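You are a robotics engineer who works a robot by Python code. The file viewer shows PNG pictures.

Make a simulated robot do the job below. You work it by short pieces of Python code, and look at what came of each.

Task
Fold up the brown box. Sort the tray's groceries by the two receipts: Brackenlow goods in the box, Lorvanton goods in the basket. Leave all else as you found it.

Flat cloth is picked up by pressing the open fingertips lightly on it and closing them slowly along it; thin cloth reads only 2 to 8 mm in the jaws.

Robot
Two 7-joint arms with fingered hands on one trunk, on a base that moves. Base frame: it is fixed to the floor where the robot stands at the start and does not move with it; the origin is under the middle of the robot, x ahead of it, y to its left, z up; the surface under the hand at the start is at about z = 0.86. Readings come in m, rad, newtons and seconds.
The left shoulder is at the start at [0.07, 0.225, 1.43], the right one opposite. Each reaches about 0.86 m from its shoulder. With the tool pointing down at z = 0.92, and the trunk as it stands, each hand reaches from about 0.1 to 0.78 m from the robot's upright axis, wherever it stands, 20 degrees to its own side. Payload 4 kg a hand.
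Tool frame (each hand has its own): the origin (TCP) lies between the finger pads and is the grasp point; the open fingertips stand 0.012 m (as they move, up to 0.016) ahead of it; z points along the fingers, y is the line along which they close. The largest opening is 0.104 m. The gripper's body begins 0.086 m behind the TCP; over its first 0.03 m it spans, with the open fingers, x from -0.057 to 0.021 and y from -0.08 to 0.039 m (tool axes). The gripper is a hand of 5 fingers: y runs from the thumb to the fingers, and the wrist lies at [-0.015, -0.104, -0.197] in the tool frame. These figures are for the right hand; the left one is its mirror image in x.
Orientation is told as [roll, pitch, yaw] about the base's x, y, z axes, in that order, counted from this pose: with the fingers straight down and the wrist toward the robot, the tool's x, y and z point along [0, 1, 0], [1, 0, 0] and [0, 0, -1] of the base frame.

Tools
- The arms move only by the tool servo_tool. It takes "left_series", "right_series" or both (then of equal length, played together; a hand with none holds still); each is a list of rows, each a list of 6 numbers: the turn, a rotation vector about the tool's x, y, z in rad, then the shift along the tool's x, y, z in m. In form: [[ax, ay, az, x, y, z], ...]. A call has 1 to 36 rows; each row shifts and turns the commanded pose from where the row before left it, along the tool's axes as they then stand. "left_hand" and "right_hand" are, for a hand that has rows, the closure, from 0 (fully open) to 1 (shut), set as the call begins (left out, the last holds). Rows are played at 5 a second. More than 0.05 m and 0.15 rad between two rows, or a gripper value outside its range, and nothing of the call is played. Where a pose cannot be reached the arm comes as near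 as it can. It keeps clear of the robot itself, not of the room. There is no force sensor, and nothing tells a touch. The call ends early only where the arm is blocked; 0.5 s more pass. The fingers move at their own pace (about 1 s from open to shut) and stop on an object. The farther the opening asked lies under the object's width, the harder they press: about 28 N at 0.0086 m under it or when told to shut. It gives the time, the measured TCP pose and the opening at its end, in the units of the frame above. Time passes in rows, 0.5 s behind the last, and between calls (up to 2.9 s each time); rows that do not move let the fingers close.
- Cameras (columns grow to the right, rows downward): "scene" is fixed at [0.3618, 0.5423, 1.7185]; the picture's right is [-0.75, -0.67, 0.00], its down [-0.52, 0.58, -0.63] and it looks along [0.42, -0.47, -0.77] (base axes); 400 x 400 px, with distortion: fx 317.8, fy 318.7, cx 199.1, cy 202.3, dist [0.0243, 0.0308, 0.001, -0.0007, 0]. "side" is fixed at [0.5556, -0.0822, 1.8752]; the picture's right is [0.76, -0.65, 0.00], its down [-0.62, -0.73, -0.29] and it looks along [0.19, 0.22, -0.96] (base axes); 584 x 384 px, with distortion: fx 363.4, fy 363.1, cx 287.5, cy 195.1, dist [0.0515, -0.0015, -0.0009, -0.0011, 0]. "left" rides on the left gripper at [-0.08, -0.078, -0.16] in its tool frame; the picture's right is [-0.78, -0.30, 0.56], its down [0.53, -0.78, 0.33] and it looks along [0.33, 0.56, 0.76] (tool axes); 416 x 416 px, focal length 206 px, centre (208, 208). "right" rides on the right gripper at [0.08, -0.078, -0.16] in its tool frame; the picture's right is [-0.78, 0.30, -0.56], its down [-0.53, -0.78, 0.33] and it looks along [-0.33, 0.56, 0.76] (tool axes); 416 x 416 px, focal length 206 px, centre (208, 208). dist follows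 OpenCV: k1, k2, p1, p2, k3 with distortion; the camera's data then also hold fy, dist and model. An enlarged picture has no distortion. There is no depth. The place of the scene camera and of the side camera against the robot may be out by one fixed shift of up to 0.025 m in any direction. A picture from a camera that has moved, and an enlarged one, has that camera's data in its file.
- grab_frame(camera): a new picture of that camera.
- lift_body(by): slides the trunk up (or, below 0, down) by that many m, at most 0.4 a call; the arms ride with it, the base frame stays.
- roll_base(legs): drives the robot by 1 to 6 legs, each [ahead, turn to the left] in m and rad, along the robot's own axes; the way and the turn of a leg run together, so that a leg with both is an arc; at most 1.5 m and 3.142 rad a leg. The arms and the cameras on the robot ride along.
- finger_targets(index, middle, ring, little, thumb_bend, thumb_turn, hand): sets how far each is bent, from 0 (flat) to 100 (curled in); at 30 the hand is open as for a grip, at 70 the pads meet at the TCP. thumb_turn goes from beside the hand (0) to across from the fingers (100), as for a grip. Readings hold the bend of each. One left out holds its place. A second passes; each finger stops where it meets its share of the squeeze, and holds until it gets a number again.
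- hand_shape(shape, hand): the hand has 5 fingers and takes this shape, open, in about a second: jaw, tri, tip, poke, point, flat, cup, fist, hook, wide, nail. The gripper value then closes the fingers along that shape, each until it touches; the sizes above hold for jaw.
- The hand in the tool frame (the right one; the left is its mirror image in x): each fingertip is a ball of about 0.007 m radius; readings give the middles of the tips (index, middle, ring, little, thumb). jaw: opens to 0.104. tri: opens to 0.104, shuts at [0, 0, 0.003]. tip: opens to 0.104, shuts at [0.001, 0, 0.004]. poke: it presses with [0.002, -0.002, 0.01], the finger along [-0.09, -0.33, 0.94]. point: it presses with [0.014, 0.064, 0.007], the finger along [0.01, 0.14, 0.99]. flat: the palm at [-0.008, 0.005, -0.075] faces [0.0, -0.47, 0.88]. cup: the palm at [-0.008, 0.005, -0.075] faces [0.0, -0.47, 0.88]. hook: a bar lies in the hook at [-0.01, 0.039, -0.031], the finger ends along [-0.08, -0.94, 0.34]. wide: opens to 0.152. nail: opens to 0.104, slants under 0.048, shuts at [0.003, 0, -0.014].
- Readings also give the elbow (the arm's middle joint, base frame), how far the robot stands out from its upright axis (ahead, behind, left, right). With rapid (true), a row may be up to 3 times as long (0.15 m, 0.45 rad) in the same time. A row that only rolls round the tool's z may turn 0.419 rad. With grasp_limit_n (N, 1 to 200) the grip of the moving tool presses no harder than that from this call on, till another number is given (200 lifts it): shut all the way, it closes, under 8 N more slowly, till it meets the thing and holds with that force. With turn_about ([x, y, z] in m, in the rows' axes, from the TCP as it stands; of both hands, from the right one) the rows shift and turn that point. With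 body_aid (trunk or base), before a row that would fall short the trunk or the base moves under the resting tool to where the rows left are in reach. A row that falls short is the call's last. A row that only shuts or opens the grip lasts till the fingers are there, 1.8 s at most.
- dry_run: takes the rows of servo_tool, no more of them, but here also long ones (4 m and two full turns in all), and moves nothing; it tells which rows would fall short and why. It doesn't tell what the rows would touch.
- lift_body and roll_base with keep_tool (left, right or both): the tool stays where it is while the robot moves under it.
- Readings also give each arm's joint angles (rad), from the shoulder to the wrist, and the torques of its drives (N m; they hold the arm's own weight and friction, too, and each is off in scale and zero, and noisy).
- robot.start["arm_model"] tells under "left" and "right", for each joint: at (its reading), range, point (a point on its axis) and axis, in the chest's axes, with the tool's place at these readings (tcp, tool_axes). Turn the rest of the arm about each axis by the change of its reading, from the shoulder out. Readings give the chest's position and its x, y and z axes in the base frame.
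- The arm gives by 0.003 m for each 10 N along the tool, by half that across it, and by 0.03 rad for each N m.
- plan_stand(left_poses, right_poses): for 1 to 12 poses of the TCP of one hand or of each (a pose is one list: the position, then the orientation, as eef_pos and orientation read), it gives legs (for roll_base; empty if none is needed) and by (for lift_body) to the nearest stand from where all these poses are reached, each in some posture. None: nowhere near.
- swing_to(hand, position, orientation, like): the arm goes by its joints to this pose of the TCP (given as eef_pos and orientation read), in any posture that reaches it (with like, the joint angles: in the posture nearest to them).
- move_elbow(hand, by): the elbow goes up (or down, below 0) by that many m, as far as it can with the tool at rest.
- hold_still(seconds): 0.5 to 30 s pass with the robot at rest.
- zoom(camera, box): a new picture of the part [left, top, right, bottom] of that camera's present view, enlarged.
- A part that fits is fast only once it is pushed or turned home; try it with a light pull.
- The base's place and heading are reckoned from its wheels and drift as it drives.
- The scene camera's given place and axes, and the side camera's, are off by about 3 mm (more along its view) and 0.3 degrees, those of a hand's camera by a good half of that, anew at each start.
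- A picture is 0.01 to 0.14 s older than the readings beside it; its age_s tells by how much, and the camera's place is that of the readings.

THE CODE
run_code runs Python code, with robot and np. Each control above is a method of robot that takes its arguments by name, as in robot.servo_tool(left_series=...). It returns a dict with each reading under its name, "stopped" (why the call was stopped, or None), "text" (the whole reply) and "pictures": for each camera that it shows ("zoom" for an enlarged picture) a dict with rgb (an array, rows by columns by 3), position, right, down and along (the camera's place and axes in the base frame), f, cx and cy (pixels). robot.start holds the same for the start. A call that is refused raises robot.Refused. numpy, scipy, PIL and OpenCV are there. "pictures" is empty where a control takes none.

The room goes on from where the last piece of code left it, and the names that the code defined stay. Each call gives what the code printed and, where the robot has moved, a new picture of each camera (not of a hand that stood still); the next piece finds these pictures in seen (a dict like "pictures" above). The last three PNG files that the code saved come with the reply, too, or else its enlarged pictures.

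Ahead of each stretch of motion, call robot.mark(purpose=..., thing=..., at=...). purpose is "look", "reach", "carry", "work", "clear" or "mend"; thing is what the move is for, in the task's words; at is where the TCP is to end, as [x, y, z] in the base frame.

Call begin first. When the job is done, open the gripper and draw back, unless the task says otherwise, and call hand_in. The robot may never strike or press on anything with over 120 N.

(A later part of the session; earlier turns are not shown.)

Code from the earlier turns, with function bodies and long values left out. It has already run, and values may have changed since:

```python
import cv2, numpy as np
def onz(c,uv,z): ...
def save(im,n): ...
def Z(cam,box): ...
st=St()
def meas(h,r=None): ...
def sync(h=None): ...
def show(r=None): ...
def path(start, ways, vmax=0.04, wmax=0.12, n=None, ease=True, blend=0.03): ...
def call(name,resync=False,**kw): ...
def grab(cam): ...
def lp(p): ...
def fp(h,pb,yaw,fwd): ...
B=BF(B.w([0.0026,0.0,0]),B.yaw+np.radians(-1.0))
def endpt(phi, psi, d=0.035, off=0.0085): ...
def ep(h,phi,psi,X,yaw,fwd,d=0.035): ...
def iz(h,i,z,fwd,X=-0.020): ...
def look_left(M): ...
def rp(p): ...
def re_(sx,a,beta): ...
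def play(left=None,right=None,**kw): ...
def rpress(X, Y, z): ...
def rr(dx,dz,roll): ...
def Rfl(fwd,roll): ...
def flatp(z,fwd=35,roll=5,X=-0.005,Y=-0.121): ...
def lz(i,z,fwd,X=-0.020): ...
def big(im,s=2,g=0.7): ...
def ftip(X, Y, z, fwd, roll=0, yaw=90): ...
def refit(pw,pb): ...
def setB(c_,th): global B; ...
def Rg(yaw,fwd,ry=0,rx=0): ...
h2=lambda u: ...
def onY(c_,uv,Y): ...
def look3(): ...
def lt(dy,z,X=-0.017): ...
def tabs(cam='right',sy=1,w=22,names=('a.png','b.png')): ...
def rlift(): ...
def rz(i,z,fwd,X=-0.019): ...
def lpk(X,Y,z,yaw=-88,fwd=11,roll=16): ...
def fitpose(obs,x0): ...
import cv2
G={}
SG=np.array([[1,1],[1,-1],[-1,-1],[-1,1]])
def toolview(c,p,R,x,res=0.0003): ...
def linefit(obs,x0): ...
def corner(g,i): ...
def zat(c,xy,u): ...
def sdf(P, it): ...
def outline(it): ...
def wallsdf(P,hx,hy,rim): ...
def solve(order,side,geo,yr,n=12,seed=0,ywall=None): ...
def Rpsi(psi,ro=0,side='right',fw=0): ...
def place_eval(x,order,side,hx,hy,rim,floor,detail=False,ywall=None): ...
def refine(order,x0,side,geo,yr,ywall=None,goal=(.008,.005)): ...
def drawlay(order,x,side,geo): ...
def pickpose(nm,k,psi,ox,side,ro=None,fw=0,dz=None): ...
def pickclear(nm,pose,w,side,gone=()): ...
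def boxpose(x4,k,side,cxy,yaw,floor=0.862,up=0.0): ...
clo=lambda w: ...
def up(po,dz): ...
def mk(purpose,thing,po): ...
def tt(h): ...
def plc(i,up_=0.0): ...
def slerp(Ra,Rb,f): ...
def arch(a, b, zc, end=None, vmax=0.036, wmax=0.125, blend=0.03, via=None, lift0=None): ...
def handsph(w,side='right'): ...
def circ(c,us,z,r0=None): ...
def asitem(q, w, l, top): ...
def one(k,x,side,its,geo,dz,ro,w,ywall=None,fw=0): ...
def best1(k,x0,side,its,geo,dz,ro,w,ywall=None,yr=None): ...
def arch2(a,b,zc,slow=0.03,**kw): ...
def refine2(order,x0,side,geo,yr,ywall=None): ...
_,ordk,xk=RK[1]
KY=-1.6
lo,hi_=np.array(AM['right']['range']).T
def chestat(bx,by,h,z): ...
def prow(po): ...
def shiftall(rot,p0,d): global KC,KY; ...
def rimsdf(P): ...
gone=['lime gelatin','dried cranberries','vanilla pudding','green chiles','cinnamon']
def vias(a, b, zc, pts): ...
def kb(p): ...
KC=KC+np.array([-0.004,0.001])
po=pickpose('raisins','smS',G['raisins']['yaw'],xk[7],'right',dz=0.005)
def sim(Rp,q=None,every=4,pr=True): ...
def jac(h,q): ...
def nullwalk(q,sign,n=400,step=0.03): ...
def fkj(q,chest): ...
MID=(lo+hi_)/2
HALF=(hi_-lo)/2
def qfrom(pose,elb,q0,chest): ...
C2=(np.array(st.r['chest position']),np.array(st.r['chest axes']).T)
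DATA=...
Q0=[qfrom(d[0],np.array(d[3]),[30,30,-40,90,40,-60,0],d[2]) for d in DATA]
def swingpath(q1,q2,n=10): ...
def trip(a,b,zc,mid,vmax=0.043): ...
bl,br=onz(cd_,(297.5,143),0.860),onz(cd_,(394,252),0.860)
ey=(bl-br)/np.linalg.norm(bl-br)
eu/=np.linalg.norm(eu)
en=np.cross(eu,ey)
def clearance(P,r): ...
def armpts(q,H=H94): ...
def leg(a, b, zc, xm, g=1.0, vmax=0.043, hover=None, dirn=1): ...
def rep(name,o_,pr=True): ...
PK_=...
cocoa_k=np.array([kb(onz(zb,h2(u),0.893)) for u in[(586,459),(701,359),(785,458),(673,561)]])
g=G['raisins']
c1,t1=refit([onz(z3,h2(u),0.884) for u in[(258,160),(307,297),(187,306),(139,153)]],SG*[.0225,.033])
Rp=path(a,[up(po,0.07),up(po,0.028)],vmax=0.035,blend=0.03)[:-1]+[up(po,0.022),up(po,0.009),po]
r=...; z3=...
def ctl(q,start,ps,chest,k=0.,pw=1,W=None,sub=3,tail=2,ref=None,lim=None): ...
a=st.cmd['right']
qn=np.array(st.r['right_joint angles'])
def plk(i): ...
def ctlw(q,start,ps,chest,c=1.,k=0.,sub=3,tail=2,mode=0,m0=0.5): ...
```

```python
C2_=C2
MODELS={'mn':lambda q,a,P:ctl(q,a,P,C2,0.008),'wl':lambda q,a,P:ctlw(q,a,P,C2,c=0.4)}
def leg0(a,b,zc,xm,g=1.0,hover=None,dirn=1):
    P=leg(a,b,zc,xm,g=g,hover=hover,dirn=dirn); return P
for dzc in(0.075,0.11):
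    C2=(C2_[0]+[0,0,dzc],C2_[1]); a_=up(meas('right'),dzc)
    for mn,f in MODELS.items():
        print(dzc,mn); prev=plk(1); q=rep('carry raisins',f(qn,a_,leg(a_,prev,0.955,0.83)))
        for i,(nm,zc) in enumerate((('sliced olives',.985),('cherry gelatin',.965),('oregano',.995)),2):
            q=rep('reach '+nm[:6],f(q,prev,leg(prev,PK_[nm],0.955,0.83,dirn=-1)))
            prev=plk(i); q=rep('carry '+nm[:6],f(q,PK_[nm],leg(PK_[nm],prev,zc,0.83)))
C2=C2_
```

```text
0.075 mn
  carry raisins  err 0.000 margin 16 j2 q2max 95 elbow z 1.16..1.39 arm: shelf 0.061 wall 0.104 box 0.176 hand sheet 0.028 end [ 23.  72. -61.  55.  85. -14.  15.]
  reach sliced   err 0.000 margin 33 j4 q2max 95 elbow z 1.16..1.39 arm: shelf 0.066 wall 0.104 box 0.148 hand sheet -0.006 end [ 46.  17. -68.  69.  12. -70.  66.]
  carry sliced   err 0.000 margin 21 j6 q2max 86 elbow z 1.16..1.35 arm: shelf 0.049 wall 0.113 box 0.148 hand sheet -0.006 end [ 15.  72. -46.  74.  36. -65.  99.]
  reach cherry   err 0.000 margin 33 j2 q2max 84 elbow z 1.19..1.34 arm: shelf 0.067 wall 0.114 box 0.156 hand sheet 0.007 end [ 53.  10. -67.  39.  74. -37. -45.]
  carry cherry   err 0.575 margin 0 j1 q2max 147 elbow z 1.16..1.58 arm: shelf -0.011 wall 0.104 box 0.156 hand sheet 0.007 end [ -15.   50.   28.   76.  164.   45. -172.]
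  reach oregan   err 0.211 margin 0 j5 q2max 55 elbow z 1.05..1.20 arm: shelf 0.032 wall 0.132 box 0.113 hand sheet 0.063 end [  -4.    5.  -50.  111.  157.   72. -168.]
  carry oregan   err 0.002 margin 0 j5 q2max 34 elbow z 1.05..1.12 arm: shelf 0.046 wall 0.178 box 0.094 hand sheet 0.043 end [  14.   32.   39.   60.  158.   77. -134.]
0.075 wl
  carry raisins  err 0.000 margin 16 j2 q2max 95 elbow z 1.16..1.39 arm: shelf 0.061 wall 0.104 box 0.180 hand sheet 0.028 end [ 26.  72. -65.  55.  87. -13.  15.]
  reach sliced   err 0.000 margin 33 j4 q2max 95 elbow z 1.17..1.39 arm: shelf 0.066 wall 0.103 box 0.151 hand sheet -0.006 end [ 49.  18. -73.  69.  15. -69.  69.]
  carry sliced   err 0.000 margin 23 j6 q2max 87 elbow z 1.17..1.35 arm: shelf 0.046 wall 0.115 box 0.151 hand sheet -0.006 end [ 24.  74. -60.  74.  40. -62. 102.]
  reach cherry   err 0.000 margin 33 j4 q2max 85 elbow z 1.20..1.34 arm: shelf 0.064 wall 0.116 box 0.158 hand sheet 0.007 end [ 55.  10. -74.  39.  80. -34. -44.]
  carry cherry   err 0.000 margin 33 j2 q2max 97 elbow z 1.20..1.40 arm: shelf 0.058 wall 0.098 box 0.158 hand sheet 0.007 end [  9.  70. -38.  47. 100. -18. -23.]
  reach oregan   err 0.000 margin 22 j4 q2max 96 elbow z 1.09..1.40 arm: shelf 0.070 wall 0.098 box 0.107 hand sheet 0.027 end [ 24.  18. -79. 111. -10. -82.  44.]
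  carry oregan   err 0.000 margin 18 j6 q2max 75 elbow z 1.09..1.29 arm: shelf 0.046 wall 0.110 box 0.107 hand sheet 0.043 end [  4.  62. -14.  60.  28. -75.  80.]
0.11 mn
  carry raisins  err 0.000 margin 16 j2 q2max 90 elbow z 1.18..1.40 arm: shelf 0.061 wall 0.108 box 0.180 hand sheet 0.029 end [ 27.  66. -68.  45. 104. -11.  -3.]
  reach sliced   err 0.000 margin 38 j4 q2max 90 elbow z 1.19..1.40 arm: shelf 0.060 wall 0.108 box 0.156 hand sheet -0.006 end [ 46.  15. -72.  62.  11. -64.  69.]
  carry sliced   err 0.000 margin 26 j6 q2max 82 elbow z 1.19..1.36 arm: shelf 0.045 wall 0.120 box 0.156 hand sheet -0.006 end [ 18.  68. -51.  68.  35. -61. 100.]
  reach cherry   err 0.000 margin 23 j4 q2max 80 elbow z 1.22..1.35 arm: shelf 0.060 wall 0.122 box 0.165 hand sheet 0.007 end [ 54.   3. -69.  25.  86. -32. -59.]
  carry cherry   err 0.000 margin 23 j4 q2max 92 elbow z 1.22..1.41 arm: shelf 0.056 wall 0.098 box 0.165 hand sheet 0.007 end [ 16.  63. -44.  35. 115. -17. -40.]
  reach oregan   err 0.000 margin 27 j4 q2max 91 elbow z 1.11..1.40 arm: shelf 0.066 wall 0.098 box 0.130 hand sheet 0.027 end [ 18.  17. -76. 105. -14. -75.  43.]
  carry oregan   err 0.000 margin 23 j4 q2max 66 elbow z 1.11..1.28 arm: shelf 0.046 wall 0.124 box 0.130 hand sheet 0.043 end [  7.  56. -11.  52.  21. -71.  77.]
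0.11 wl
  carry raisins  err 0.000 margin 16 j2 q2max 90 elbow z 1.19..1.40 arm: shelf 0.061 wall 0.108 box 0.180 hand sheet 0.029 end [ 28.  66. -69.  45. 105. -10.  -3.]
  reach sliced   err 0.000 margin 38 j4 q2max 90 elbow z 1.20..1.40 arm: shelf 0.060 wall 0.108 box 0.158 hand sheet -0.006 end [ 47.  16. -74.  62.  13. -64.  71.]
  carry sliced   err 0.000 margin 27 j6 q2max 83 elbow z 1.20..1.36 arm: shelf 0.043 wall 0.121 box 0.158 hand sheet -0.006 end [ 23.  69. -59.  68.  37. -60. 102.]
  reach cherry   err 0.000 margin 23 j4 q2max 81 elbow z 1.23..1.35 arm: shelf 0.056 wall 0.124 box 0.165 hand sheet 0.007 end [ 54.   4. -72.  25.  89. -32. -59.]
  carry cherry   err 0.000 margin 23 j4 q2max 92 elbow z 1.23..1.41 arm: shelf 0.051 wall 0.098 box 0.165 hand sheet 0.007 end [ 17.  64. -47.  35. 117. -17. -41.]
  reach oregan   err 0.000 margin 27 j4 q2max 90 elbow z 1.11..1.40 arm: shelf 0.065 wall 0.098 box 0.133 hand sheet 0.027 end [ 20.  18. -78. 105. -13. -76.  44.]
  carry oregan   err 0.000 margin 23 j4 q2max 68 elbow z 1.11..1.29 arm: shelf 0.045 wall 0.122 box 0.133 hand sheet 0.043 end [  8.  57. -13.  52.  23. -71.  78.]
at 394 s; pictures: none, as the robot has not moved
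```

```python
C2=(C2_[0]+[0,0,0.075],C2_[1]); a_=up(meas('right'),0.075); nw_=nullwalk(qn,-1,n=60)
for j in(18,27):
    for mn,f in MODELS.items():
        print(np.degrees(nw_[j][0]).round(0),nw_[j][1].round(3),mn); prev=plk(1); q=rep('carry raisins',f(nw_[j][0],a_,leg(a_,prev,0.955,0.83)))
        for i,(nm,zc) in enumerate((('sliced olives',.985),('cherry gelatin',.965),('oregano',.995)),2):
            q=rep('reach '+nm[:6],f(q,prev,leg(prev,PK_[nm],0.955,0.83,dirn=-1)),pr=False)
            prev=plk(i); q=rep('carry '+nm[:6],f(q,PK_[nm],leg(PK_[nm],prev,zc,0.83)))
C2=C2_
mk('carry','raisins',plk(1))
r=play(None,[st.cmd['right']],rh=clo(0.033),grasp_limit_n=12); print(tt('right')); zpick=meas('right')[0][2]
if r['right_opening']>0.036:
    r=call('lift_body',by=0.075); r=call('move_elbow',resync=True,hand='right',by=-0.045); print(r['text'][:160]); show(); print(np.degrees(r['right_joint angles']).round(0))
    z3=Z('right',[86,130,286,330]); save(big(z3['rgb'],2,0.8),'a_3.png')
```

```text
[ 40. -11. -55.  62. -11. -94.  87.] [0.555 0.161 1.065] mn
  carry raisins  err 0.520 margin 0 j1 q2max 105 elbow z 1.10..1.47 arm: shelf 0.019 wall -0.039 box 0.122 hand sheet 0.028 end [ 60.  25. 120.  55. 147.  51.  94.]
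  carry sliced   err 0.196 margin 0 j2 q2max 24 elbow z 1.34..1.44 arm: shelf -0.008 wall 0.247 box 0.149 hand sheet -0.011 end [ 86.  24. 145.  74. 155.   0.  88.]
  carry cherry   err 0.041 margin 0 j2 q2max 41 elbow z 1.27..1.41 arm: shelf 0.014 wall 0.098 box 0.172 hand sheet 0.007 end [ 66.  41. 142.  47. 129.  42.  71.]
  carry oregan   err 0.385 margin 0 j2 q2max 37 elbow z 1.34..1.49 arm: shelf -0.019 wall 0.168 box 0.216 hand sheet 0.051 end [ 84.  37. 147.  60. 164. -18.  72.]
[ 40. -11. -55.  62. -11. -94.  87.] [0.555 0.161 1.065] wl
  carry raisins  err 0.011 margin 11 j2 q2max 99 elbow z 1.10..1.41 arm: shelf 0.072 wall 0.110 box 0.121 hand sheet 0.028 end [  5.  63. -22.  55.  71. -25.   8.]
  carry sliced   err 0.000 margin 19 j6 q2max 79 elbow z 1.14..1.31 arm: shelf 0.062 wall 0.107 box 0.142 hand sheet -0.006 end [  1.  63. -18.  74.  26. -71.  88.]
  carry cherry   err 1.088 margin 0 j1 q2max 147 elbow z 1.06..1.70 arm: shelf 0.046 wall -0.176 box 0.153 hand sheet 0.007 end [  66.   70. -140.   47. -127.  -11. -110.]
  carry oregan   err 0.289 margin 0 j2 q2max 32 elbow z 1.29..1.43 arm: shelf -0.021 wall 0.178 box 0.066 hand sheet 0.043 end [  80.   32.  141.   60.   15.   18. -129.]
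[ 35. -15. -47.  62. -21. -93.  81.] [0.529 0.167 1.054] mn
  carry raisins  err 0.000 margin 8 j2 q2max 76 elbow z 1.08..1.30 arm: shelf 0.077 wall 0.089 box 0.101 hand sheet 0.028 end [  3.  61. -15.  55.  68. -28.   6.]
  carry sliced   err 0.000 margin 18 j6 q2max 51 elbow z 1.11..1.18 arm: shelf 0.062 wall 0.151 box 0.131 hand sheet -0.006 end [ -2.  47.   7.  74.   9. -76.  71.]
  carry cherry   err 0.291 margin 0 j1 q2max 95 elbow z 1.15..1.38 arm: shelf -0.050 wall 0.081 box 0.150 hand sheet 0.007 end [ 15.  72. -52.  47. -70.  15. 154.]
  carry oregan   err 0.538 margin 0 j1 q2max 147 elbow z 1.11..1.13 arm: shelf 0.044 wall 0.118 box 0.204 hand sheet 0.074 end [ 170.  147. -137.   72. -164.   74.  172.]
[ 35. -15. -47.  62. -21. -93.  81.] [0.529 0.167 1.054] wl
  carry raisins  err 0.000 margin 8 j2 q2max 73 elbow z 1.08..1.29 arm: shelf 0.080 wall 0.091 box 0.100 hand sheet 0.028 end [  2.  60. -12.  55.  66. -29.   5.]
  carry sliced   err 0.000 margin 18 j6 q2max 52 elbow z 1.11..1.18 arm: shelf 0.062 wall 0.149 box 0.132 hand sheet -0.006 end [ -2.  48.   6.  74.  10. -76.  72.]
  carry cherry   err 0.188 margin 0 j1 q2max 113 elbow z 1.16..1.41 arm: shelf 0.026 wall 0.039 box 0.151 hand sheet 0.007 end [   0.   61.   -9.   47. -101.   27.  157.]
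  carry oregan   err 0.623 margin 0 j1 q2max 117 elbow z 1.07..1.46 arm: shelf -0.050 wall -0.039 box 0.114 hand sheet 0.124 end [ -66.  109.  147.    2. -164.   49. -144.]
t 395.1 stopped None base [0.2379, 0.1572, 0.475] chest z 1.3031
left [0.4035 0.6046 1.0474] [ -0.1  -0.1 -21.8] err mm [ 0.   0.2 -0.2] deg [0. 0. 0.] open 0.0551 bend [48.0, 49.0, 49.0, 49.0, 50.0, 100.0] elbow [0.0086, 0.6644, 1.2998]
right [0.7168 0.4644 0.8759] [-0.4  0.2 -8.5] err mm [-0.9 -0.8 -3.1] deg [-0.4  0.2  0. ] open 0.041 bend [54.0, 55.0, 56.0, 58.0, 55.0, 100.0] elbow [0.6022, 0.1583, 1.1003]
[[ 0.0063  0.0279  0.0033]
 [-0.0108  0.0278  0.0035]
 [-0.0264  0.0258  0.0002]
 [-0.0424  0.0254 -0.0123]
 [ 0.0013 -0.0278  0.0033]]
t: 397.5
left_eef_pos: [0.4038, 0.6052, 1.1211]
left_orientation: [-0.002, -0.002, -0.381]
left_opening: 0.0551
left_shape: jaw
left_bend: [48.0, 49.0, 49.0, 49
t 397.5 stopped None base [0.2379, 0.1572, 0.475] chest z 1.3796
left [0.4038 0.6052 1.1211] [ -0.1  -0.1 -21.8] err mm [0. 0. 0.] deg [0. 0. 0.] open 0.0551 bend [48.0, 49.0, 49.0, 49.0, 50.0, 100.0] elbow [0.0046, 0.6568, 1.3778]
right [0.7166 0.4644 0.9509] [-0.7  0.3 -8.7] err mm [0. 0. 0.] deg [0. 0. 0.] open 0.0406 bend [54.0, 55.0, 56.0, 59.0, 55.0, 100.0] elbow [0.5622, 0.1607, 1.1416]
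[ 41. -11. -57.  62.  -9. -94.  87.]
at 398 s; pictures: scene, right, left, side, a_3.png
```

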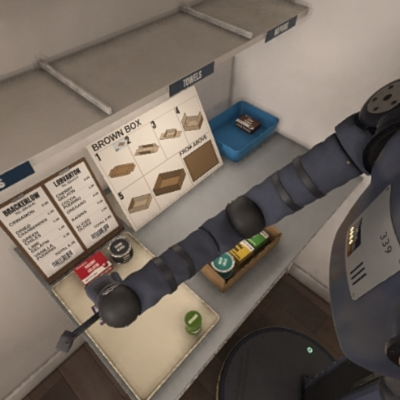

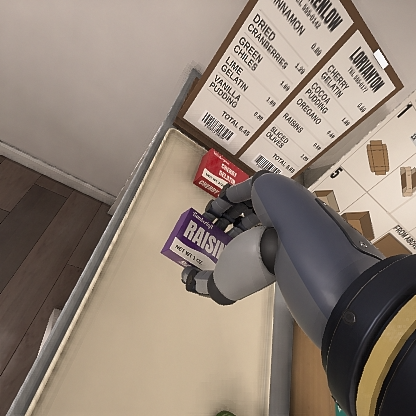

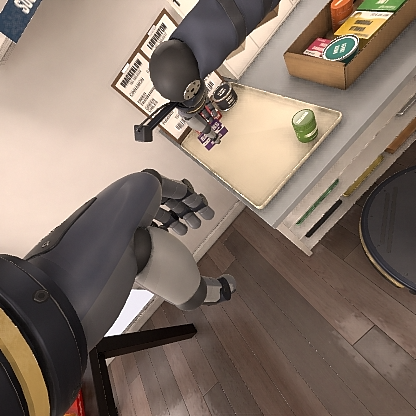

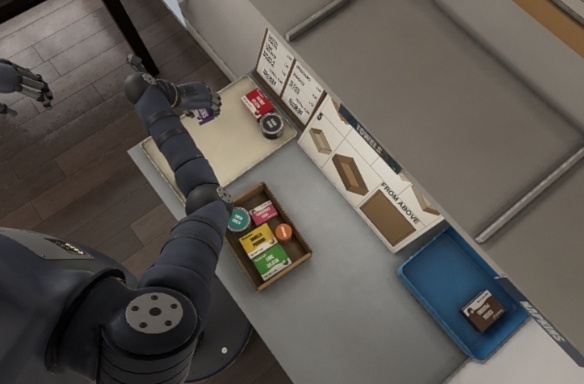

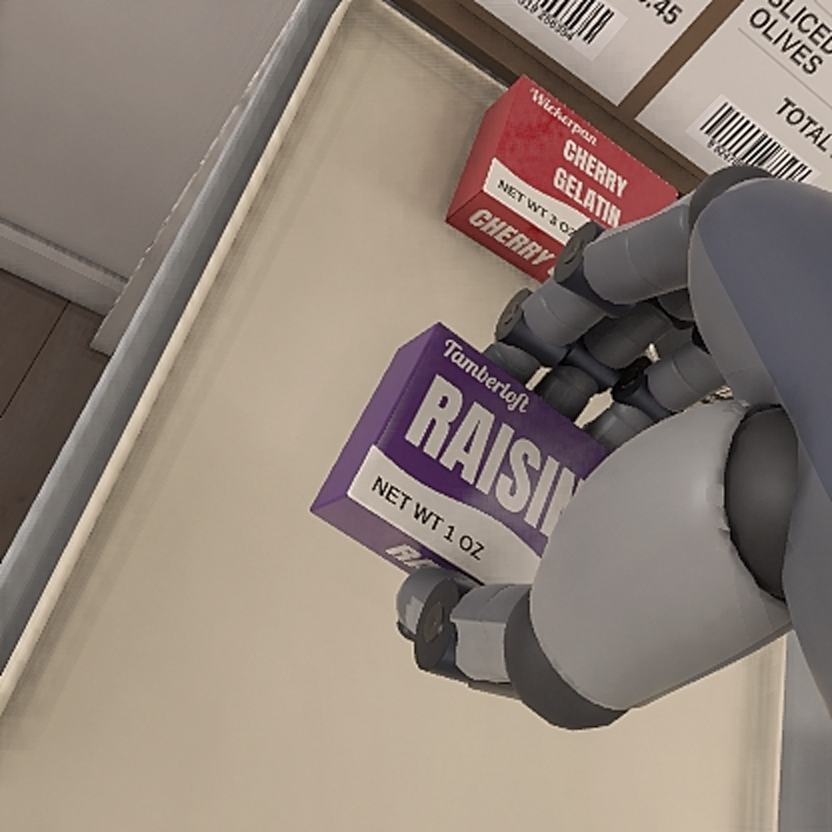

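```python
C2=(np.array(st.r['chest position']),np.array(st.r['chest axes']).T); qn=np.array(st.r['right_joint angles']); a=st.cmd['right']
def rest_loop(f,q,prev,i0=2,gs=(1,1,1),pr=True):
    for i,(nm,zc) in list(enumerate((('sliced olives',.985),('cherry gelatin',.965),('oregano',.995)),2))[i0-2:]:
        q=rep('reach '+nm[:6],f(q,prev,leg(prev,PK_[nm],0.955,0.83,dirn=-1)),pr=False)
        prev=plk(i); q=rep('carry '+nm[:6],f(q,PK_[nm],leg(PK_[nm],prev,zc,0.83,g=gs[i-2])),pr=pr)
b=plk(1)
for ym in(-25,-45):
    P=path(a,[(np.array([0.79,0.22,0.955]),Rpsi(ym*0.7)),(np.array([0.83,-0.02,0.955]),Rpsi(ym)),(np.array([0.84,-0.21,0.955]),Rpsi(ym*0.6)),(np.r_[b[0][:2],0.955],b[1]),b],vmax=0.043,blend=0.035)
    for mn,f in MODELS.items(): print('yaw',ym,mn); rep('carry raisins',f(qn,a,P))
M_=(np.array([0.825,0.08,0.955]),Rpsi(-5)); P1_=path(a,[(np.array([0.79,0.24,0.955]),Rpsi(-7)),M_],vmax=0.043,blend=0.035)
qm=rep('part 1',MODELS['wl'](qn,a,P1_)); nw_=nullwalk(qm,-1,n=70); print(fkj(qm,C2)[3][3])
P2_=path(M_,[(np.array([0.835,-0.205,0.955]),Rpsi(-3)),(np.r_[b[0][:2],0.955],b[1]),b],vmax=0.043,blend=0.035)
for j in(20,35):
    j=min(j,len(nw_)-1)
    for mn,f in MODELS.items():
        print(np.degrees(nw_[j][0]).round(0),nw_[j][1].round(3),mn); q=rep('part 2',f(nw_[j][0],M_,P2_)); rest_loop(f,q,b)
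```

```text
yaw -25 mn
  carry raisins  err 0.093 margin 0 j1 q2max 103 elbow z 1.11..1.39 arm: shelf 0.025 wall 0.091 box 0.123 hand sheet 0.024 end [ 32.  72. -75.  54.  93. -11.  13.]
yaw -25 wl
  carry raisins  err 0.684 margin 0 j1 q2max 147 elbow z 1.10..1.49 arm: shelf -0.000 wall 0.103 box 0.122 hand sheet 0.024 end [  69.   68. -137.   54. -123.   -4. -106.]
yaw -45 mn
  carry raisins  err 0.000 margin 8 j6 q2max 78 elbow z 1.10..1.31 arm: shelf 0.080 wall 0.093 box 0.121 hand sheet 0.027 end [  5.  62. -19.  54.  70. -26.   6.]
yaw -45 wl
  carry raisins  err 0.000 margin 9 j6 q2max 72 elbow z 1.09..1.28 arm: shelf 0.084 wall 0.101 box 0.112 hand sheet 0.027 end [  3.  60. -14.  54.  67. -28.   4.]
  part 1         err 0.000 margin 16 j2 q2max 51 elbow z 1.11..1.17 arm: shelf 0.116 wall 0.205 box 0.127 hand sheet 0.039 end [ 14.  51. -36. 110.  13. -77.  75.]
[ 0.5756 -0.2003  1.1734]
[  3.  35. -15. 110.   5. -80.  55.] [ 0.517 -0.157  1.107] mn
  part 2         err 0.000 margin 29 j1 q2max 66 elbow z 1.11..1.25 arm: shelf 0.086 wall 0.102 box 0.164 hand sheet 0.024 end [  2.  57.  -6.  54.  63. -32.   1.]
  carry sliced   err 0.000 margin 18 j6 q2max 45 elbow z 1.10..1.15 arm: shelf 0.062 wall 0.176 box 0.118 hand sheet -0.006 end [ -0.  42.  13.  74.   4. -76.  66.]
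  carry cherry   err 0.000 margin 12 j1 q2max 83 elbow z 1.14..1.34 arm: shelf 0.068 wall 0.081 box 0.150 hand sheet 0.007 end [  2.  62. -13.  46.  82. -26. -23.]
  carry oregan   err 0.000 margin 18 j6 q2max 45 elbow z 1.06..1.16 arm: shelf 0.046 wall 0.178 box 0.084 hand sheet 0.043 end [  7.  43.  21.  59.  -4. -79.  59.]
[  3.  35. -15. 110.   5. -80.  55.] [ 0.517 -0.157  1.107] wl
  part 2         err 0.000 margin 30 j1 q2max 65 elbow z 1.12..1.24 arm: shelf 0.086 wall 0.105 box 0.164 hand sheet 0.024 end [  2.  56.  -4.  54.  62. -32.   0.]
  carry sliced   err 0.000 margin 18 j6 q2max 47 elbow z 1.10..1.16 arm: shelf 0.062 wall 0.171 box 0.121 hand sheet -0.006 end [ -1.  43.  12.  74.   5. -76.  67.]
  carry cherry   err 0.729 margin 0 j1 q2max 147 elbow z 1.15..1.51 arm: shelf -0.050 wall -0.008 box 0.150 hand sheet 0.007 end [ -66.  113. -147.    2.  164.   52. -172.]
  carry oregan   err 0.895 margin 0 j1 q2max 147 elbow z 1.43..1.51 arm: shelf -0.050 wall -0.062 box 0.499 hand sheet 0.275 end [ -66.  107. -147.    2.  164.   50. -158.]
[  1.  20.  -2. 110.  -3. -80.  40.] [ 0.475 -0.099  1.07 ] mn
  part 2         err 0.000 margin 33 j4 q2max 50 elbow z 1.07..1.17 arm: shelf 0.086 wall 0.152 box 0.129 hand sheet 0.024 end [  3.  47.  14.  54.  50. -41.  -9.]
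  carry sliced   err 0.000 margin 19 j6 q2max 34 elbow z 1.07..1.11 arm: shelf 0.062 wall 0.237 box 0.094 hand sheet -0.006 end [  4.  32.  25.  74.  -8. -76.  54.]
  carry cherry   err 0.000 margin 26 j2 q2max 60 elbow z 1.12..1.22 arm: shelf 0.073 wall 0.098 box 0.142 hand sheet 0.007 end [  1.  54.   9.  46.  65. -35. -28.]
  carry oregan   err 0.000 margin 19 j4 q2max 38 elbow z 1.05..1.13 arm: shelf 0.046 wall 0.178 box 0.094 hand sheet 0.043 end [ 11.  36.  32.  59. -15. -78.  51.]
[  1.  20.  -2. 110.  -3. -80.  40.] [ 0.475 -0.099  1.07 ] wl
  part 2         err 0.000 margin 33 j4 q2max 49 elbow z 1.07..1.17 arm: shelf 0.086 wall 0.156 box 0.128 hand sheet 0.024 end [  4.  46.  16.  54.  49. -41. -10.]
  carry sliced   err 0.000 margin 19 j6 q2max 35 elbow z 1.07..1.11 arm: shelf 0.062 wall 0.234 box 0.096 hand sheet -0.006 end [  4.  32.  25.  74.  -7. -76.  55.]
  carry cherry   err 0.000 margin 27 j2 q2max 63 elbow z 1.13..1.24 arm: shelf 0.073 wall 0.098 box 0.148 hand sheet 0.007 end [  1.  55.   5.  46.  68. -33. -27.]
  carry oregan   err 0.000 margin 19 j4 q2max 37 elbow z 1.05..1.13 arm: shelf 0.046 wall 0.178 box 0.094 hand sheet 0.043 end [ 12.  36.  32.  59. -16. -78.  50.]
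at 398 s; pictures: none, as the robot has not moved
```

```python
r=play(None,P1_,dry=True)
if 'every row is in reach' in r['text']:
    mk('carry','raisins',b); r=play(None,P1_); print(np.degrees(r['right_joint angles']).round(0))
    r=call('move_elbow',hand='right',by=float(1.063-r['right_elbow'][2])); show(); print(np.degrees(r['right_joint angles']).round(0))
sync('right'); a=st.cmd['right']; qn=np.array(st.r['right_joint angles']); C2=(np.array(st.r['chest position']),np.array(st.r['chest axes']).T)
P2_=path(a,[(np.array([0.832,-0.21,0.957]),Rpsi(-3)),(np.r_[b[0][:2],0.955],b[1]),(np.r_[b[0][:2],0.945],b[1])],vmax=0.04,blend=0.03)
for mn,f in MODELS.items(): q=rep('part 2',f(qn,a,P2_)); rest_loop(f,q,b)
print(b[0],np.round([p[0] for p in P2_],3).tolist())
```

```text
every row is in reach
right fingertips at the last pose, as now bent (base frame): [[0.854, 0.083, 0.95], [0.852, 0.067, 0.951], [0.85, 0.051, 0.954], [0.847, 0.036, 0.966], [0.798, 0.083, 0.951]]
t 400.2 stopped None base [0.2379, 0.1572, 0.475] chest z 1.3779
left [0.404  0.6039 1.1218] [ -0.1  -0.1 -21.8] err mm [ 0.2 -1.3  0.7] deg [0. 0. 0.] open 0.0551 bend [48.0, 49.0, 49.0, 49.0, 50.0, 100.0] elbow [0.0063, 0.6612, 1.378]
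right [0.8246 0.0805 0.9531] [ 0.2 -0.3 -4.8] err mm [-0.4  0.5 -1.9] deg [ 0.1 -0.4  0.2] open 0.0396 bend [54.0, 55.0, 55.0, 59.0, 55.0, 100.0] elbow [0.5912, -0.2067, 1.1915]
[ 19.  55. -44. 110.  15. -75.  80.]
t 401.8 stopped None base [0.2379, 0.1572, 0.475] chest z 1.3785
left [0.4036 0.6046 1.1228] [ -0.1  -0.1 -21.8] err mm [-0.2 -0.6  1.7] deg [0. 0. 0.] open 0.0551 bend [48.0, 49.0, 49.0, 49.0, 50.0, 100.0] elbow [0.007, 0.6576, 1.3759]
right [0.8249 0.0822 0.9521] [ 0.3 -0.1 -4.7] err mm [-0.1  2.2 -2.9] deg [ 0.3 -0.1  0.3] open 0.0397 bend [54.0, 55.0, 56.0, 59.0, 55.0, 100.0] elbow [0.474, -0.0954, 1.0671]
[  1.  19.  -2. 110.  -3. -80.  39.]
  part 2         err 0.000 margin 32 j4 q2max 51 elbow z 1.07..1.18 arm: shelf 0.083 wall 0.152 box 0.123 hand sheet 0.028 end [ -3.  51.  20.  67.  49. -50.  -1.]
  carry sliced   err 0.000 margin 19 j6 q2max 34 elbow z 1.07..1.11 arm: shelf 0.062 wall 0.239 box 0.092 hand sheet -0.006 end [  4.  32.  26.  74.  -8. -76.  53.]
  carry cherry   err 0.000 margin 26 j2 q2max 60 elbow z 1.12..1.22 arm: shelf 0.073 wall 0.098 box 0.140 hand sheet 0.007 end [  1.  54.  10.  46.  65. -35. -29.]
  carry oregan   err 0.000 margin 18 j4 q2max 37 elbow z 1.05..1.13 arm: shelf 0.046 wall 0.178 box 0.093 hand sheet 0.043 end [ 11.  36.  33.  59. -16. -78.  50.]
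  part 2         err 0.000 margin 32 j4 q2max 50 elbow z 1.07..1.17 arm: shelf 0.083 wall 0.156 box 0.123 hand sheet 0.028 end [ -2.  49.  21.  67.  48. -51.  -3.]
  carry sliced   err 0.000 margin 19 j6 q2max 34 elbow z 1.07..1.11 arm: shelf 0.062 wall 0.238 box 0.094 hand sheet -0.006 end [  4.  32.  25.  74.  -8. -76.  54.]
  carry cherry   err 0.000 margin 27 j2 q2max 62 elbow z 1.12..1.23 arm: shelf 0.073 wall 0.098 box 0.147 hand sheet 0.007 end [  0.  55.   7.  46.  68. -34. -27.]
  carry oregan   err 0.000 margin 18 j4 q2max 37 elbow z 1.05..1.13 arm: shelf 0.046 wall 0.178 box 0.093 hand sheet 0.043 end [ 12.  35.  34.  59. -16. -78.  50.]
[ 0.9403 -0.2561  0.8795] [[0.825, 0.062, 0.952], [0.826, 0.026, 0.953], [0.827, -0.01, 0.954], [0.828, -0.046, 0.954], [0.829, -0.082, 0.955], [0.83, -0.118, 0.955], [0.831, -0.154, 0.956], [0.832, -0.19, 0.957], [0.849, -0.216, 0.957], [0.881, -0.231, 0.956], [0.914, -0.245, 0.955], [0.936, -0.254, 0.953], [0.94, -0.256, 0.945]]
at 402 s; pictures: scene, right, side
```

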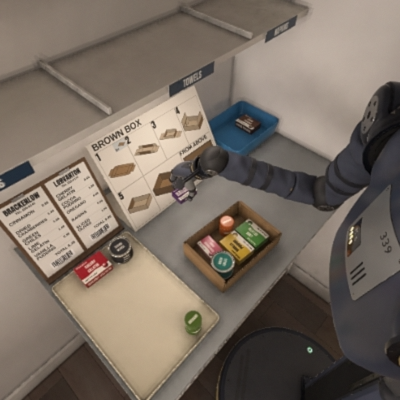

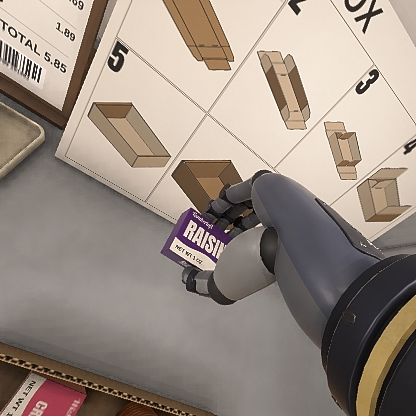

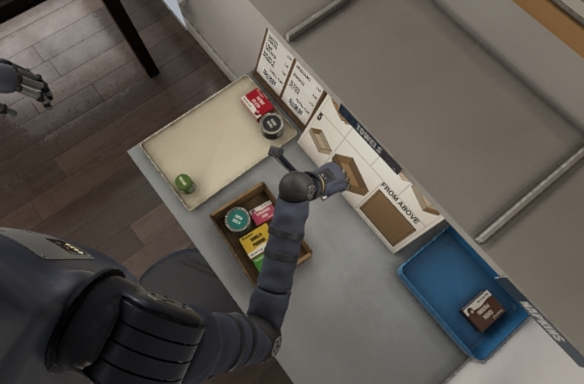

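```python
tgt=(np.r_[b[0][:2]+[0.0,-0.001],0.8775],b[1])
P2_=path(a,[(np.array([0.822,-0.222,0.958]),Rpsi(-3)),(np.r_[tgt[0][:2],0.957],tgt[1]),up(tgt,0.03)],vmax=0.038,blend=0.025)[:-1]+[up(tgt,0.024),up(tgt,0.01),tgt]
print(np.round([p[0] for p in P2_],3).tolist())
for mn,f in MODELS.items(): q=rep('part 2',f(qn,a,P2_))
r=play(None,P2_,dry=True)
if 'every row is in reach' in r['text']:
    mk('carry','raisins',tgt); r=play(None,P2_); print(np.degrees(r['right_joint angles']).round(0))
    z3=grab('right'); save(big(z3['rgb'],2,0.8),'a_3.png')
    zb2=Z('scene',[195,80,305,190]); save(big(zb2['rgb'],2,0.8),'a_2.png')
```

```text
[[0.825, 0.063, 0.952], [0.824, 0.028, 0.953], [0.824, -0.007, 0.954], [0.824, -0.042, 0.955], [0.823, -0.077, 0.955], [0.823, -0.112, 0.956], [0.823, -0.147, 0.957], [0.822, -0.182, 0.957], [0.826, -0.214, 0.958], [0.851, -0.231, 0.958], [0.884, -0.24, 0.957], [0.918, -0.25, 0.957], [0.939, -0.257, 0.944], [0.94, -0.257, 0.92], [0.94, -0.257, 0.902], [0.94, -0.257, 0.888], [0.94, -0.257, 0.878]]
  part 2         err 0.000 margin 32 j4 q2max 51 elbow z 1.07..1.17 arm: shelf 0.086 wall 0.149 box 0.123 hand sheet 0.035 end [  3.  47.  14.  54.  51. -41. -10.]
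  part 2         err 0.000 margin 32 j4 q2max 49 elbow z 1.07..1.17 arm: shelf 0.086 wall 0.155 box 0.123 hand sheet 0.035 end [  4.  45.  17.  54.  49. -42. -11.]
every row is in reach
right fingertips at the last pose, as now bent (base frame): [[0.97, -0.254, 0.875], [0.968, -0.271, 0.875], [0.966, -0.288, 0.879], [0.965, -0.302, 0.891], [0.914, -0.258, 0.876]]
t 405.5 stopped None base [0.2379, 0.1572, 0.475] chest z 1.379
left [0.4044 0.6043 1.1218] [  0.   -0.1 -21.8] err mm [ 0.6 -0.9  0.7] deg [ 0.1 -0.   0. ] open 0.0551 bend [48.0, 49.0, 49.0, 49.0, 50.0, 100.0] elbow [0.0063, 0.6634, 1.3778]
right [ 0.9413 -0.2596  0.8798] [ 0.1 -0.1 -2.4] err mm [ 1.  -2.5  2.3] deg [ 0.1 -0.1 -0.3] open 0.0396 bend [54.0, 55.0, 56.0, 59.0, 55.0, 100.0] elbow [0.5419, -0.2093, 1.1551]
[  3.  46.  16.  54.  50. -41. -10.]
at 406 s; pictures: scene, right, side, a_3.png, a_2.png
```

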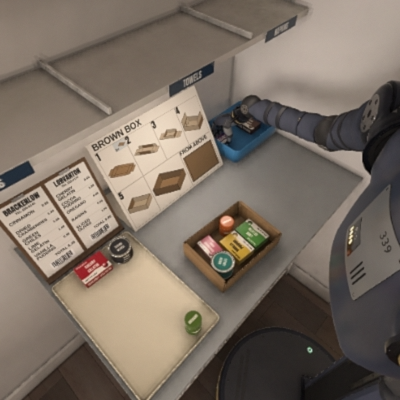

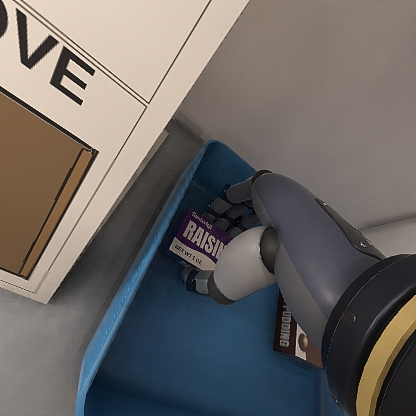

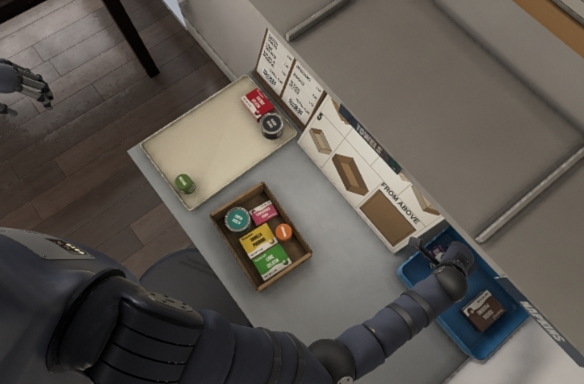

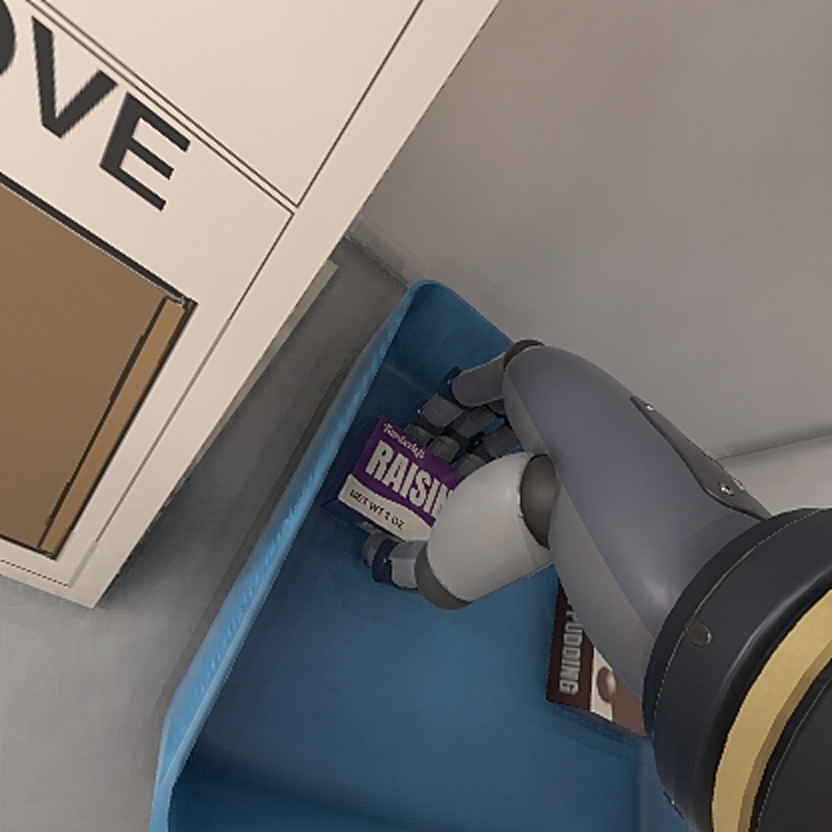

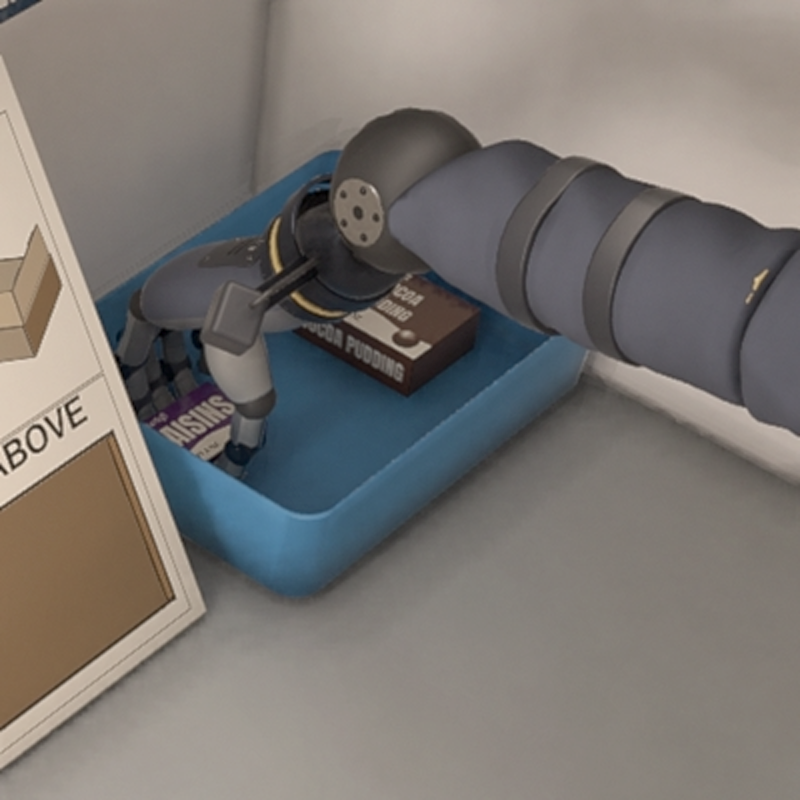

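```python
def clearance(P,r):
    d=P-br; u=d@ey; v=d@eu; w=d@en
    sheet=np.sqrt(np.maximum(np.maximum(-u,u-0.42),0)**2+np.maximum(v-0.3,0)**2+np.maximum(w*np.sign(-en[0]),0)**2)
    board=np.hypot(np.maximum((0.936+0.27*(P[:,2]-0.873)-P[:,0])*0.96,0),np.maximum(0.255-P[:,1],0))
    shelf=np.hypot(np.maximum(0.82-P[:,0],0),np.maximum(1.285-P[:,2],0))
    wall=P[:,1]+0.462+0.03*(P[:,0]-0.45)
    box=sdf(P,dict(kind='box',c=B.c[:2],yaw=np.degrees(B.yaw),w=.172,l=.242,top=.922)); bas=sdf(P,dict(kind='box',c=KC,yaw=KY,w=.2,l=.27,top=.926))
    return np.array([(x-r).min() for x in(np.minimum(sheet,board),shelf,wall,box,bas,P[:,2]-0.859)])
def leg(a,b,zc,xm=0.82,g=1.0,vmax=0.043,hover=None,dirn=1):
    t,k_=(a,b) if dirn>0 else (b,a)
    pts=[(xm-0.01,0.25),(xm,-0.22)] if t[0][0]>0.6 else [(xm-0.07,0.2),(xm,-0.02),(xm,-0.22)]
    P=[t[0][:2]]+[np.array(p) for p in pts]+[k_[0][:2]]; s=np.cumsum([np.linalg.norm(q-p) for p,q in zip(P[:-1],P[1:])]); s=(s/s[-1])**g
    v=[(np.r_[p,zc],slerp(t[1],k_[1],f)) for p,f in zip(P[1:-1],s[:-1])]
    if dirn<0: v=v[::-1]
    if hover is not None: return [a]+arch(a,(np.r_[b[0][:2],hover],b[1]),zc,via=v,vmax=vmax,blend=0.03)
    return [a]+arch2(a,b,zc,via=v,vmax=vmax,blend=0.03)
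gone+=['raisins']; po=pickpose('sliced olives','can',15,-.0025,'right'); PK_['sliced olives']=po; print(po[0],pickclear('',po,.082,'right',gone))
a=st.cmd['right']; qn=np.array(st.r['right_joint angles'])
Rp=leg(a,po,0.958,dirn=-1); print(len(Rp),np.round([p[0] for p in Rp],3).tolist())
for mn,f in MODELS.items(): q=rep('reach olives',f(qn,a,Rp))
r=play(None,Rp,dry=True)
if 'every row is in reach' in r['text']:
    mk('reach','sliced olives',po); r=play(None,Rp,rh=clo(0.082)); print(np.degrees(r['right_joint angles']).round(0))
    z3=Z('right',[86,130,286,330]); save(big(z3['rgb'],2,0.8),'a_3.png')
    zb=Z('side',[385,215,545,375]); save(big(zb['rgb'],2,0.7),'a_1.png')
```

```text
[0.8534 0.328  0.901 ] {'sliced olives': 6.1}
24 [[0.94, -0.257, 0.878], [0.94, -0.257, 0.9], [0.939, -0.257, 0.939], [0.918, -0.25, 0.958], [0.88, -0.239, 0.958], [0.842, -0.226, 0.958], [0.821, -0.202, 0.958], [0.819, -0.162, 0.958], [0.818, -0.122, 0.958], [0.817, -0.081, 0.958], [0.816, -0.041, 0.958], [0.815, -0.0, 0.958], [0.814, 0.04, 0.958], [0.814, 0.081, 0.958], [0.813, 0.121, 0.958], [0.812, 0.162, 0.958], [0.811, 0.202, 0.958], [0.812, 0.242, 0.958], [0.826, 0.279, 0.958], [0.845, 0.312, 0.957], [0.853, 0.328, 0.945], [0.853, 0.328, 0.923], [0.853, 0.328, 0.91], [0.853, 0.328, 0.901]]
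  reach olives   err 0.000 margin 24 j2 q2max 50 elbow z 1.07..1.17 arm: shelf 0.087 wall 0.146 box 0.087 hand sheet 0.023 end [ 28.   1. -27.  69. -16. -69.  38.]
  reach olives   err 0.000 margin 26 j2 q2max 50 elbow z 1.07..1.17 arm: shelf 0.087 wall 0.148 box 0.089 hand sheet 0.023 end [ 29.   3. -30.  69. -13. -70.  41.]
every row is in reach
right fingertips at the last pose, as now bent (base frame): [[0.88, 0.338, 0.898], [0.884, 0.322, 0.9], [0.887, 0.307, 0.907], [0.889, 0.294, 0.921], [0.828, 0.318, 0.9]]
t 411.8 stopped None base [0.2379, 0.1572, 0.475] chest z 1.3791
left [0.4042 0.6046 1.1217] [ -0.1  -0.1 -21.8] err mm [ 0.4 -0.6  0.6] deg [0. 0. 0.] open 0.0551 bend [48.0, 49.0, 49.0, 49.0, 50.0, 100.0] elbow [0.0068, 0.6612, 1.3783]
right [0.856  0.3268 0.904 ] [-8.1 -0.2 14.7] err mm [ 2.6 -1.2  3. ] deg [-0.1 -0.2 -0.3] open 0.083 bend [38.0, 39.0, 39.0, 39.0, 38.0, 98.0] elbow [0.5825, 0.0512, 1.1103]
[ 32.   7. -38.  69.  -8. -71.  47.]
at 412 s; pictures: scene, right, side, a_3.png, a_1.png
```

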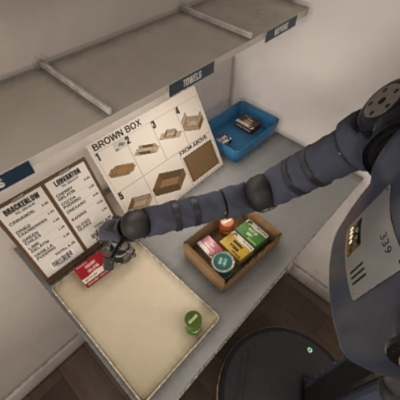

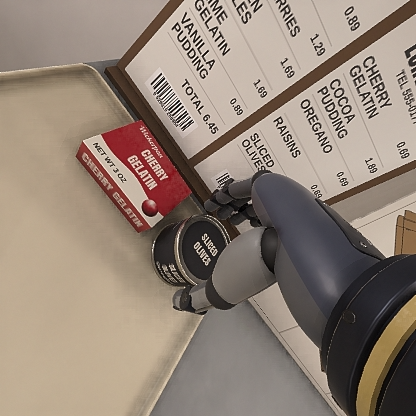

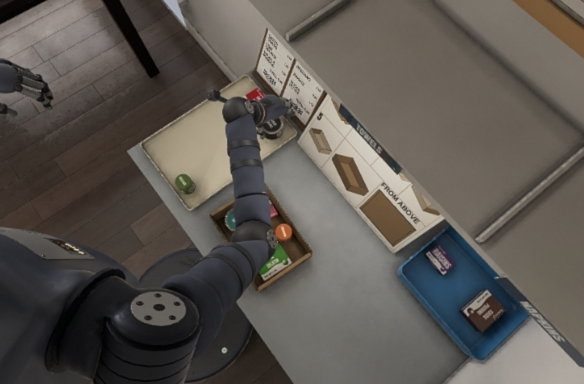

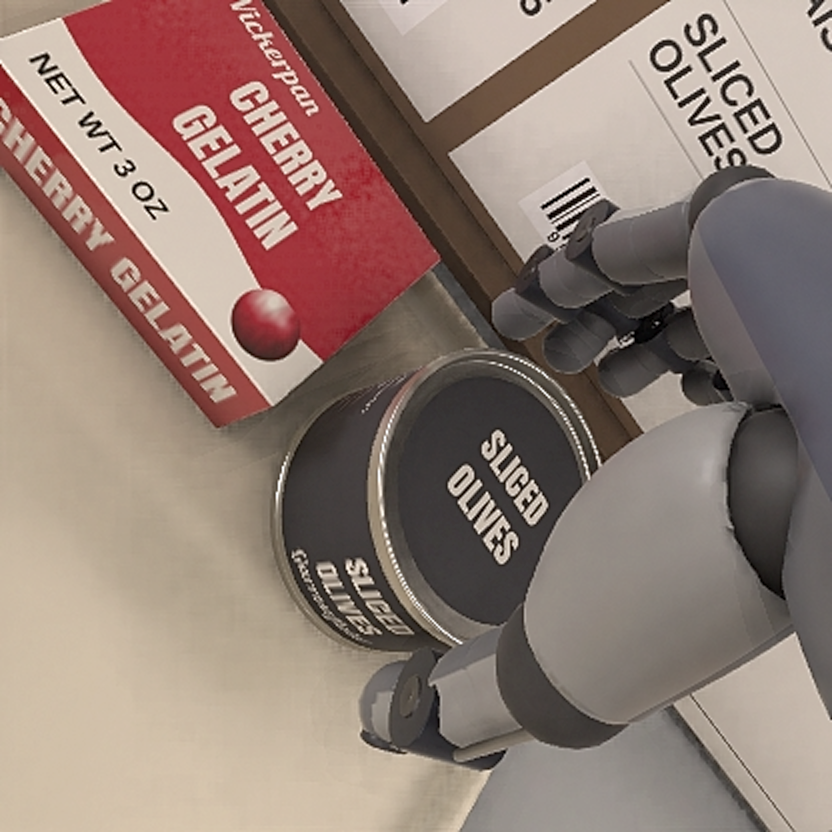

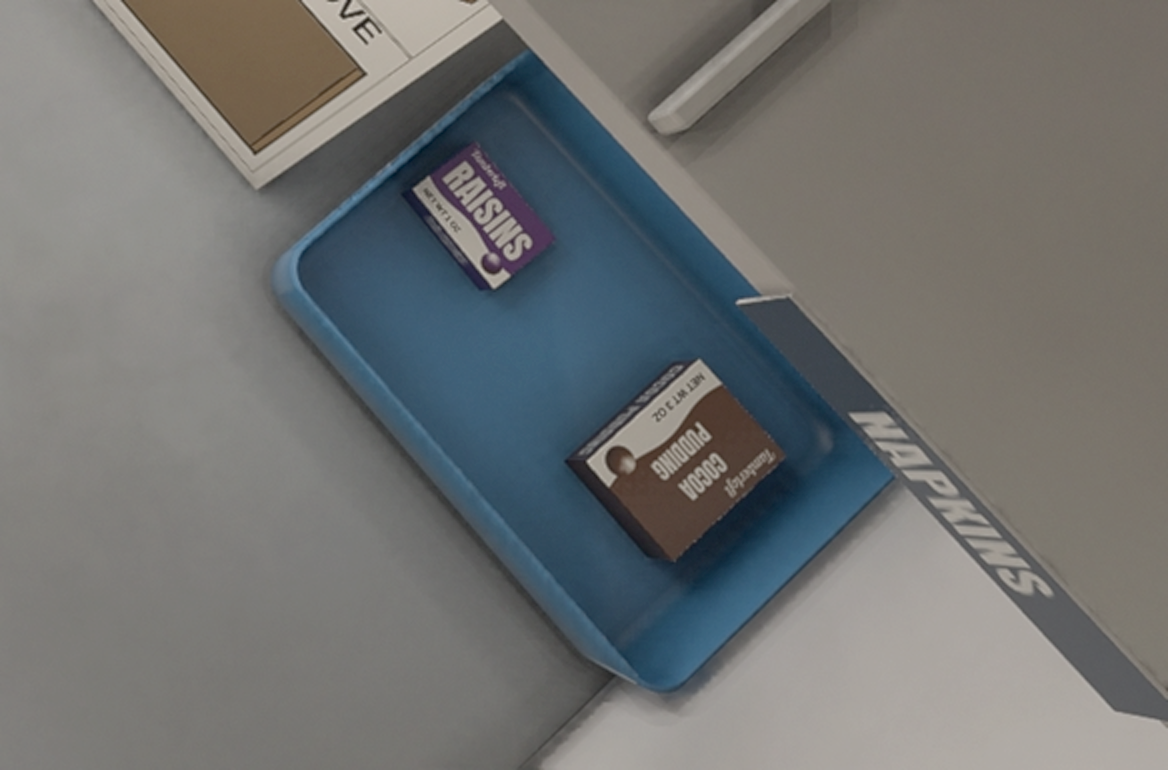

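```python
cc_=circ(z3,[(490,349),(560,385),(598,455),(420,375),(380,450),(380,540),(440,632)],0.909); p,R=meas('right'); print(cc_.round(4),((np.r_[cc_[:2],p[2]]-p)@Rpsi(15)).round(4),G['sliced olives']['c'])
rais_k=np.array([kb(onz(zb,h2(u),0.885)) for u in[(412,186),(495,289),(556,240),(473,142)]]); print(rais_k.round(4),rais_k.mean(0))
# the fixed cameras read about 4 mm farther in x than the hand camera here
cam_off=np.array([-0.004,0.0])
INK=[asitem(cocoa_k+cam_off,.062,.085,.034),asitem(rais_k+cam_off,.045,.066,.026)]; print(INK)
BASG=(.092,.124,.066,.006)
xc,tcp,Rm=best1('can',xk[8:12],'right',INK,BASG,.005,8,.078,yr=(-56,-30))
INK3=INK+[dict(kind='cyl',c=np.array(xc[:2]),d=.066,top=.051)]
x3,t3,R3=best1('bigL',xk[12:16],'right',INK3,BASG,.0085,9,.094,yr=(-5,10))
INK4=INK3+[dict(kind='box',c=np.array(x3[:2]),yaw=x3[2]+90,w=.062,l=.085,top=.034)]
x4,t4,R4=best1('jar',xk[16:20],'right',INK4,BASG,.007,15,.056,yr=(-66,-30))
```

```text
[0.854  0.3248 0.0332] [-0.0014 -0.0025  0.    ] [0.8541 0.3256]
[[ 0.004   0.1166]
 [-0.0001  0.049 ]
 [ 0.0448  0.0469]
 [ 0.0477  0.113 ]] [0.0241 0.0814]
[{'kind': 'box', 'c': array([ 0.009 , -0.0727]), 'yaw': np.float64(88.60015578445018), 'w': 0.062, 'l': 0.085, 'top': 0.034}, {'kind': 'box', 'c': array([0.0201, 0.0814]), 'yaw': np.float64(-2.968922504815154), 'w': 0.045, 'l': 0.066, 'top': 0.026}]
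can [ -0.0476   0.0631 -55.9757  -0.0025] [12.3 11.4 47.  71.9 20.7 11.3]
bigL [ 0.0141  0.0032  9.8133 -0.0086] [ 7.  30.7 26.5  6.4 23.1  7.9 13.6  6.4]
jar [ -0.0593  -0.0193 -65.9821  -0.0026] [12.3 11.7 10.9 13.1 74.1 67.3 14.3 29.5 20.  12.9]
at 412 s; pictures: none, as the robot has not moved
```

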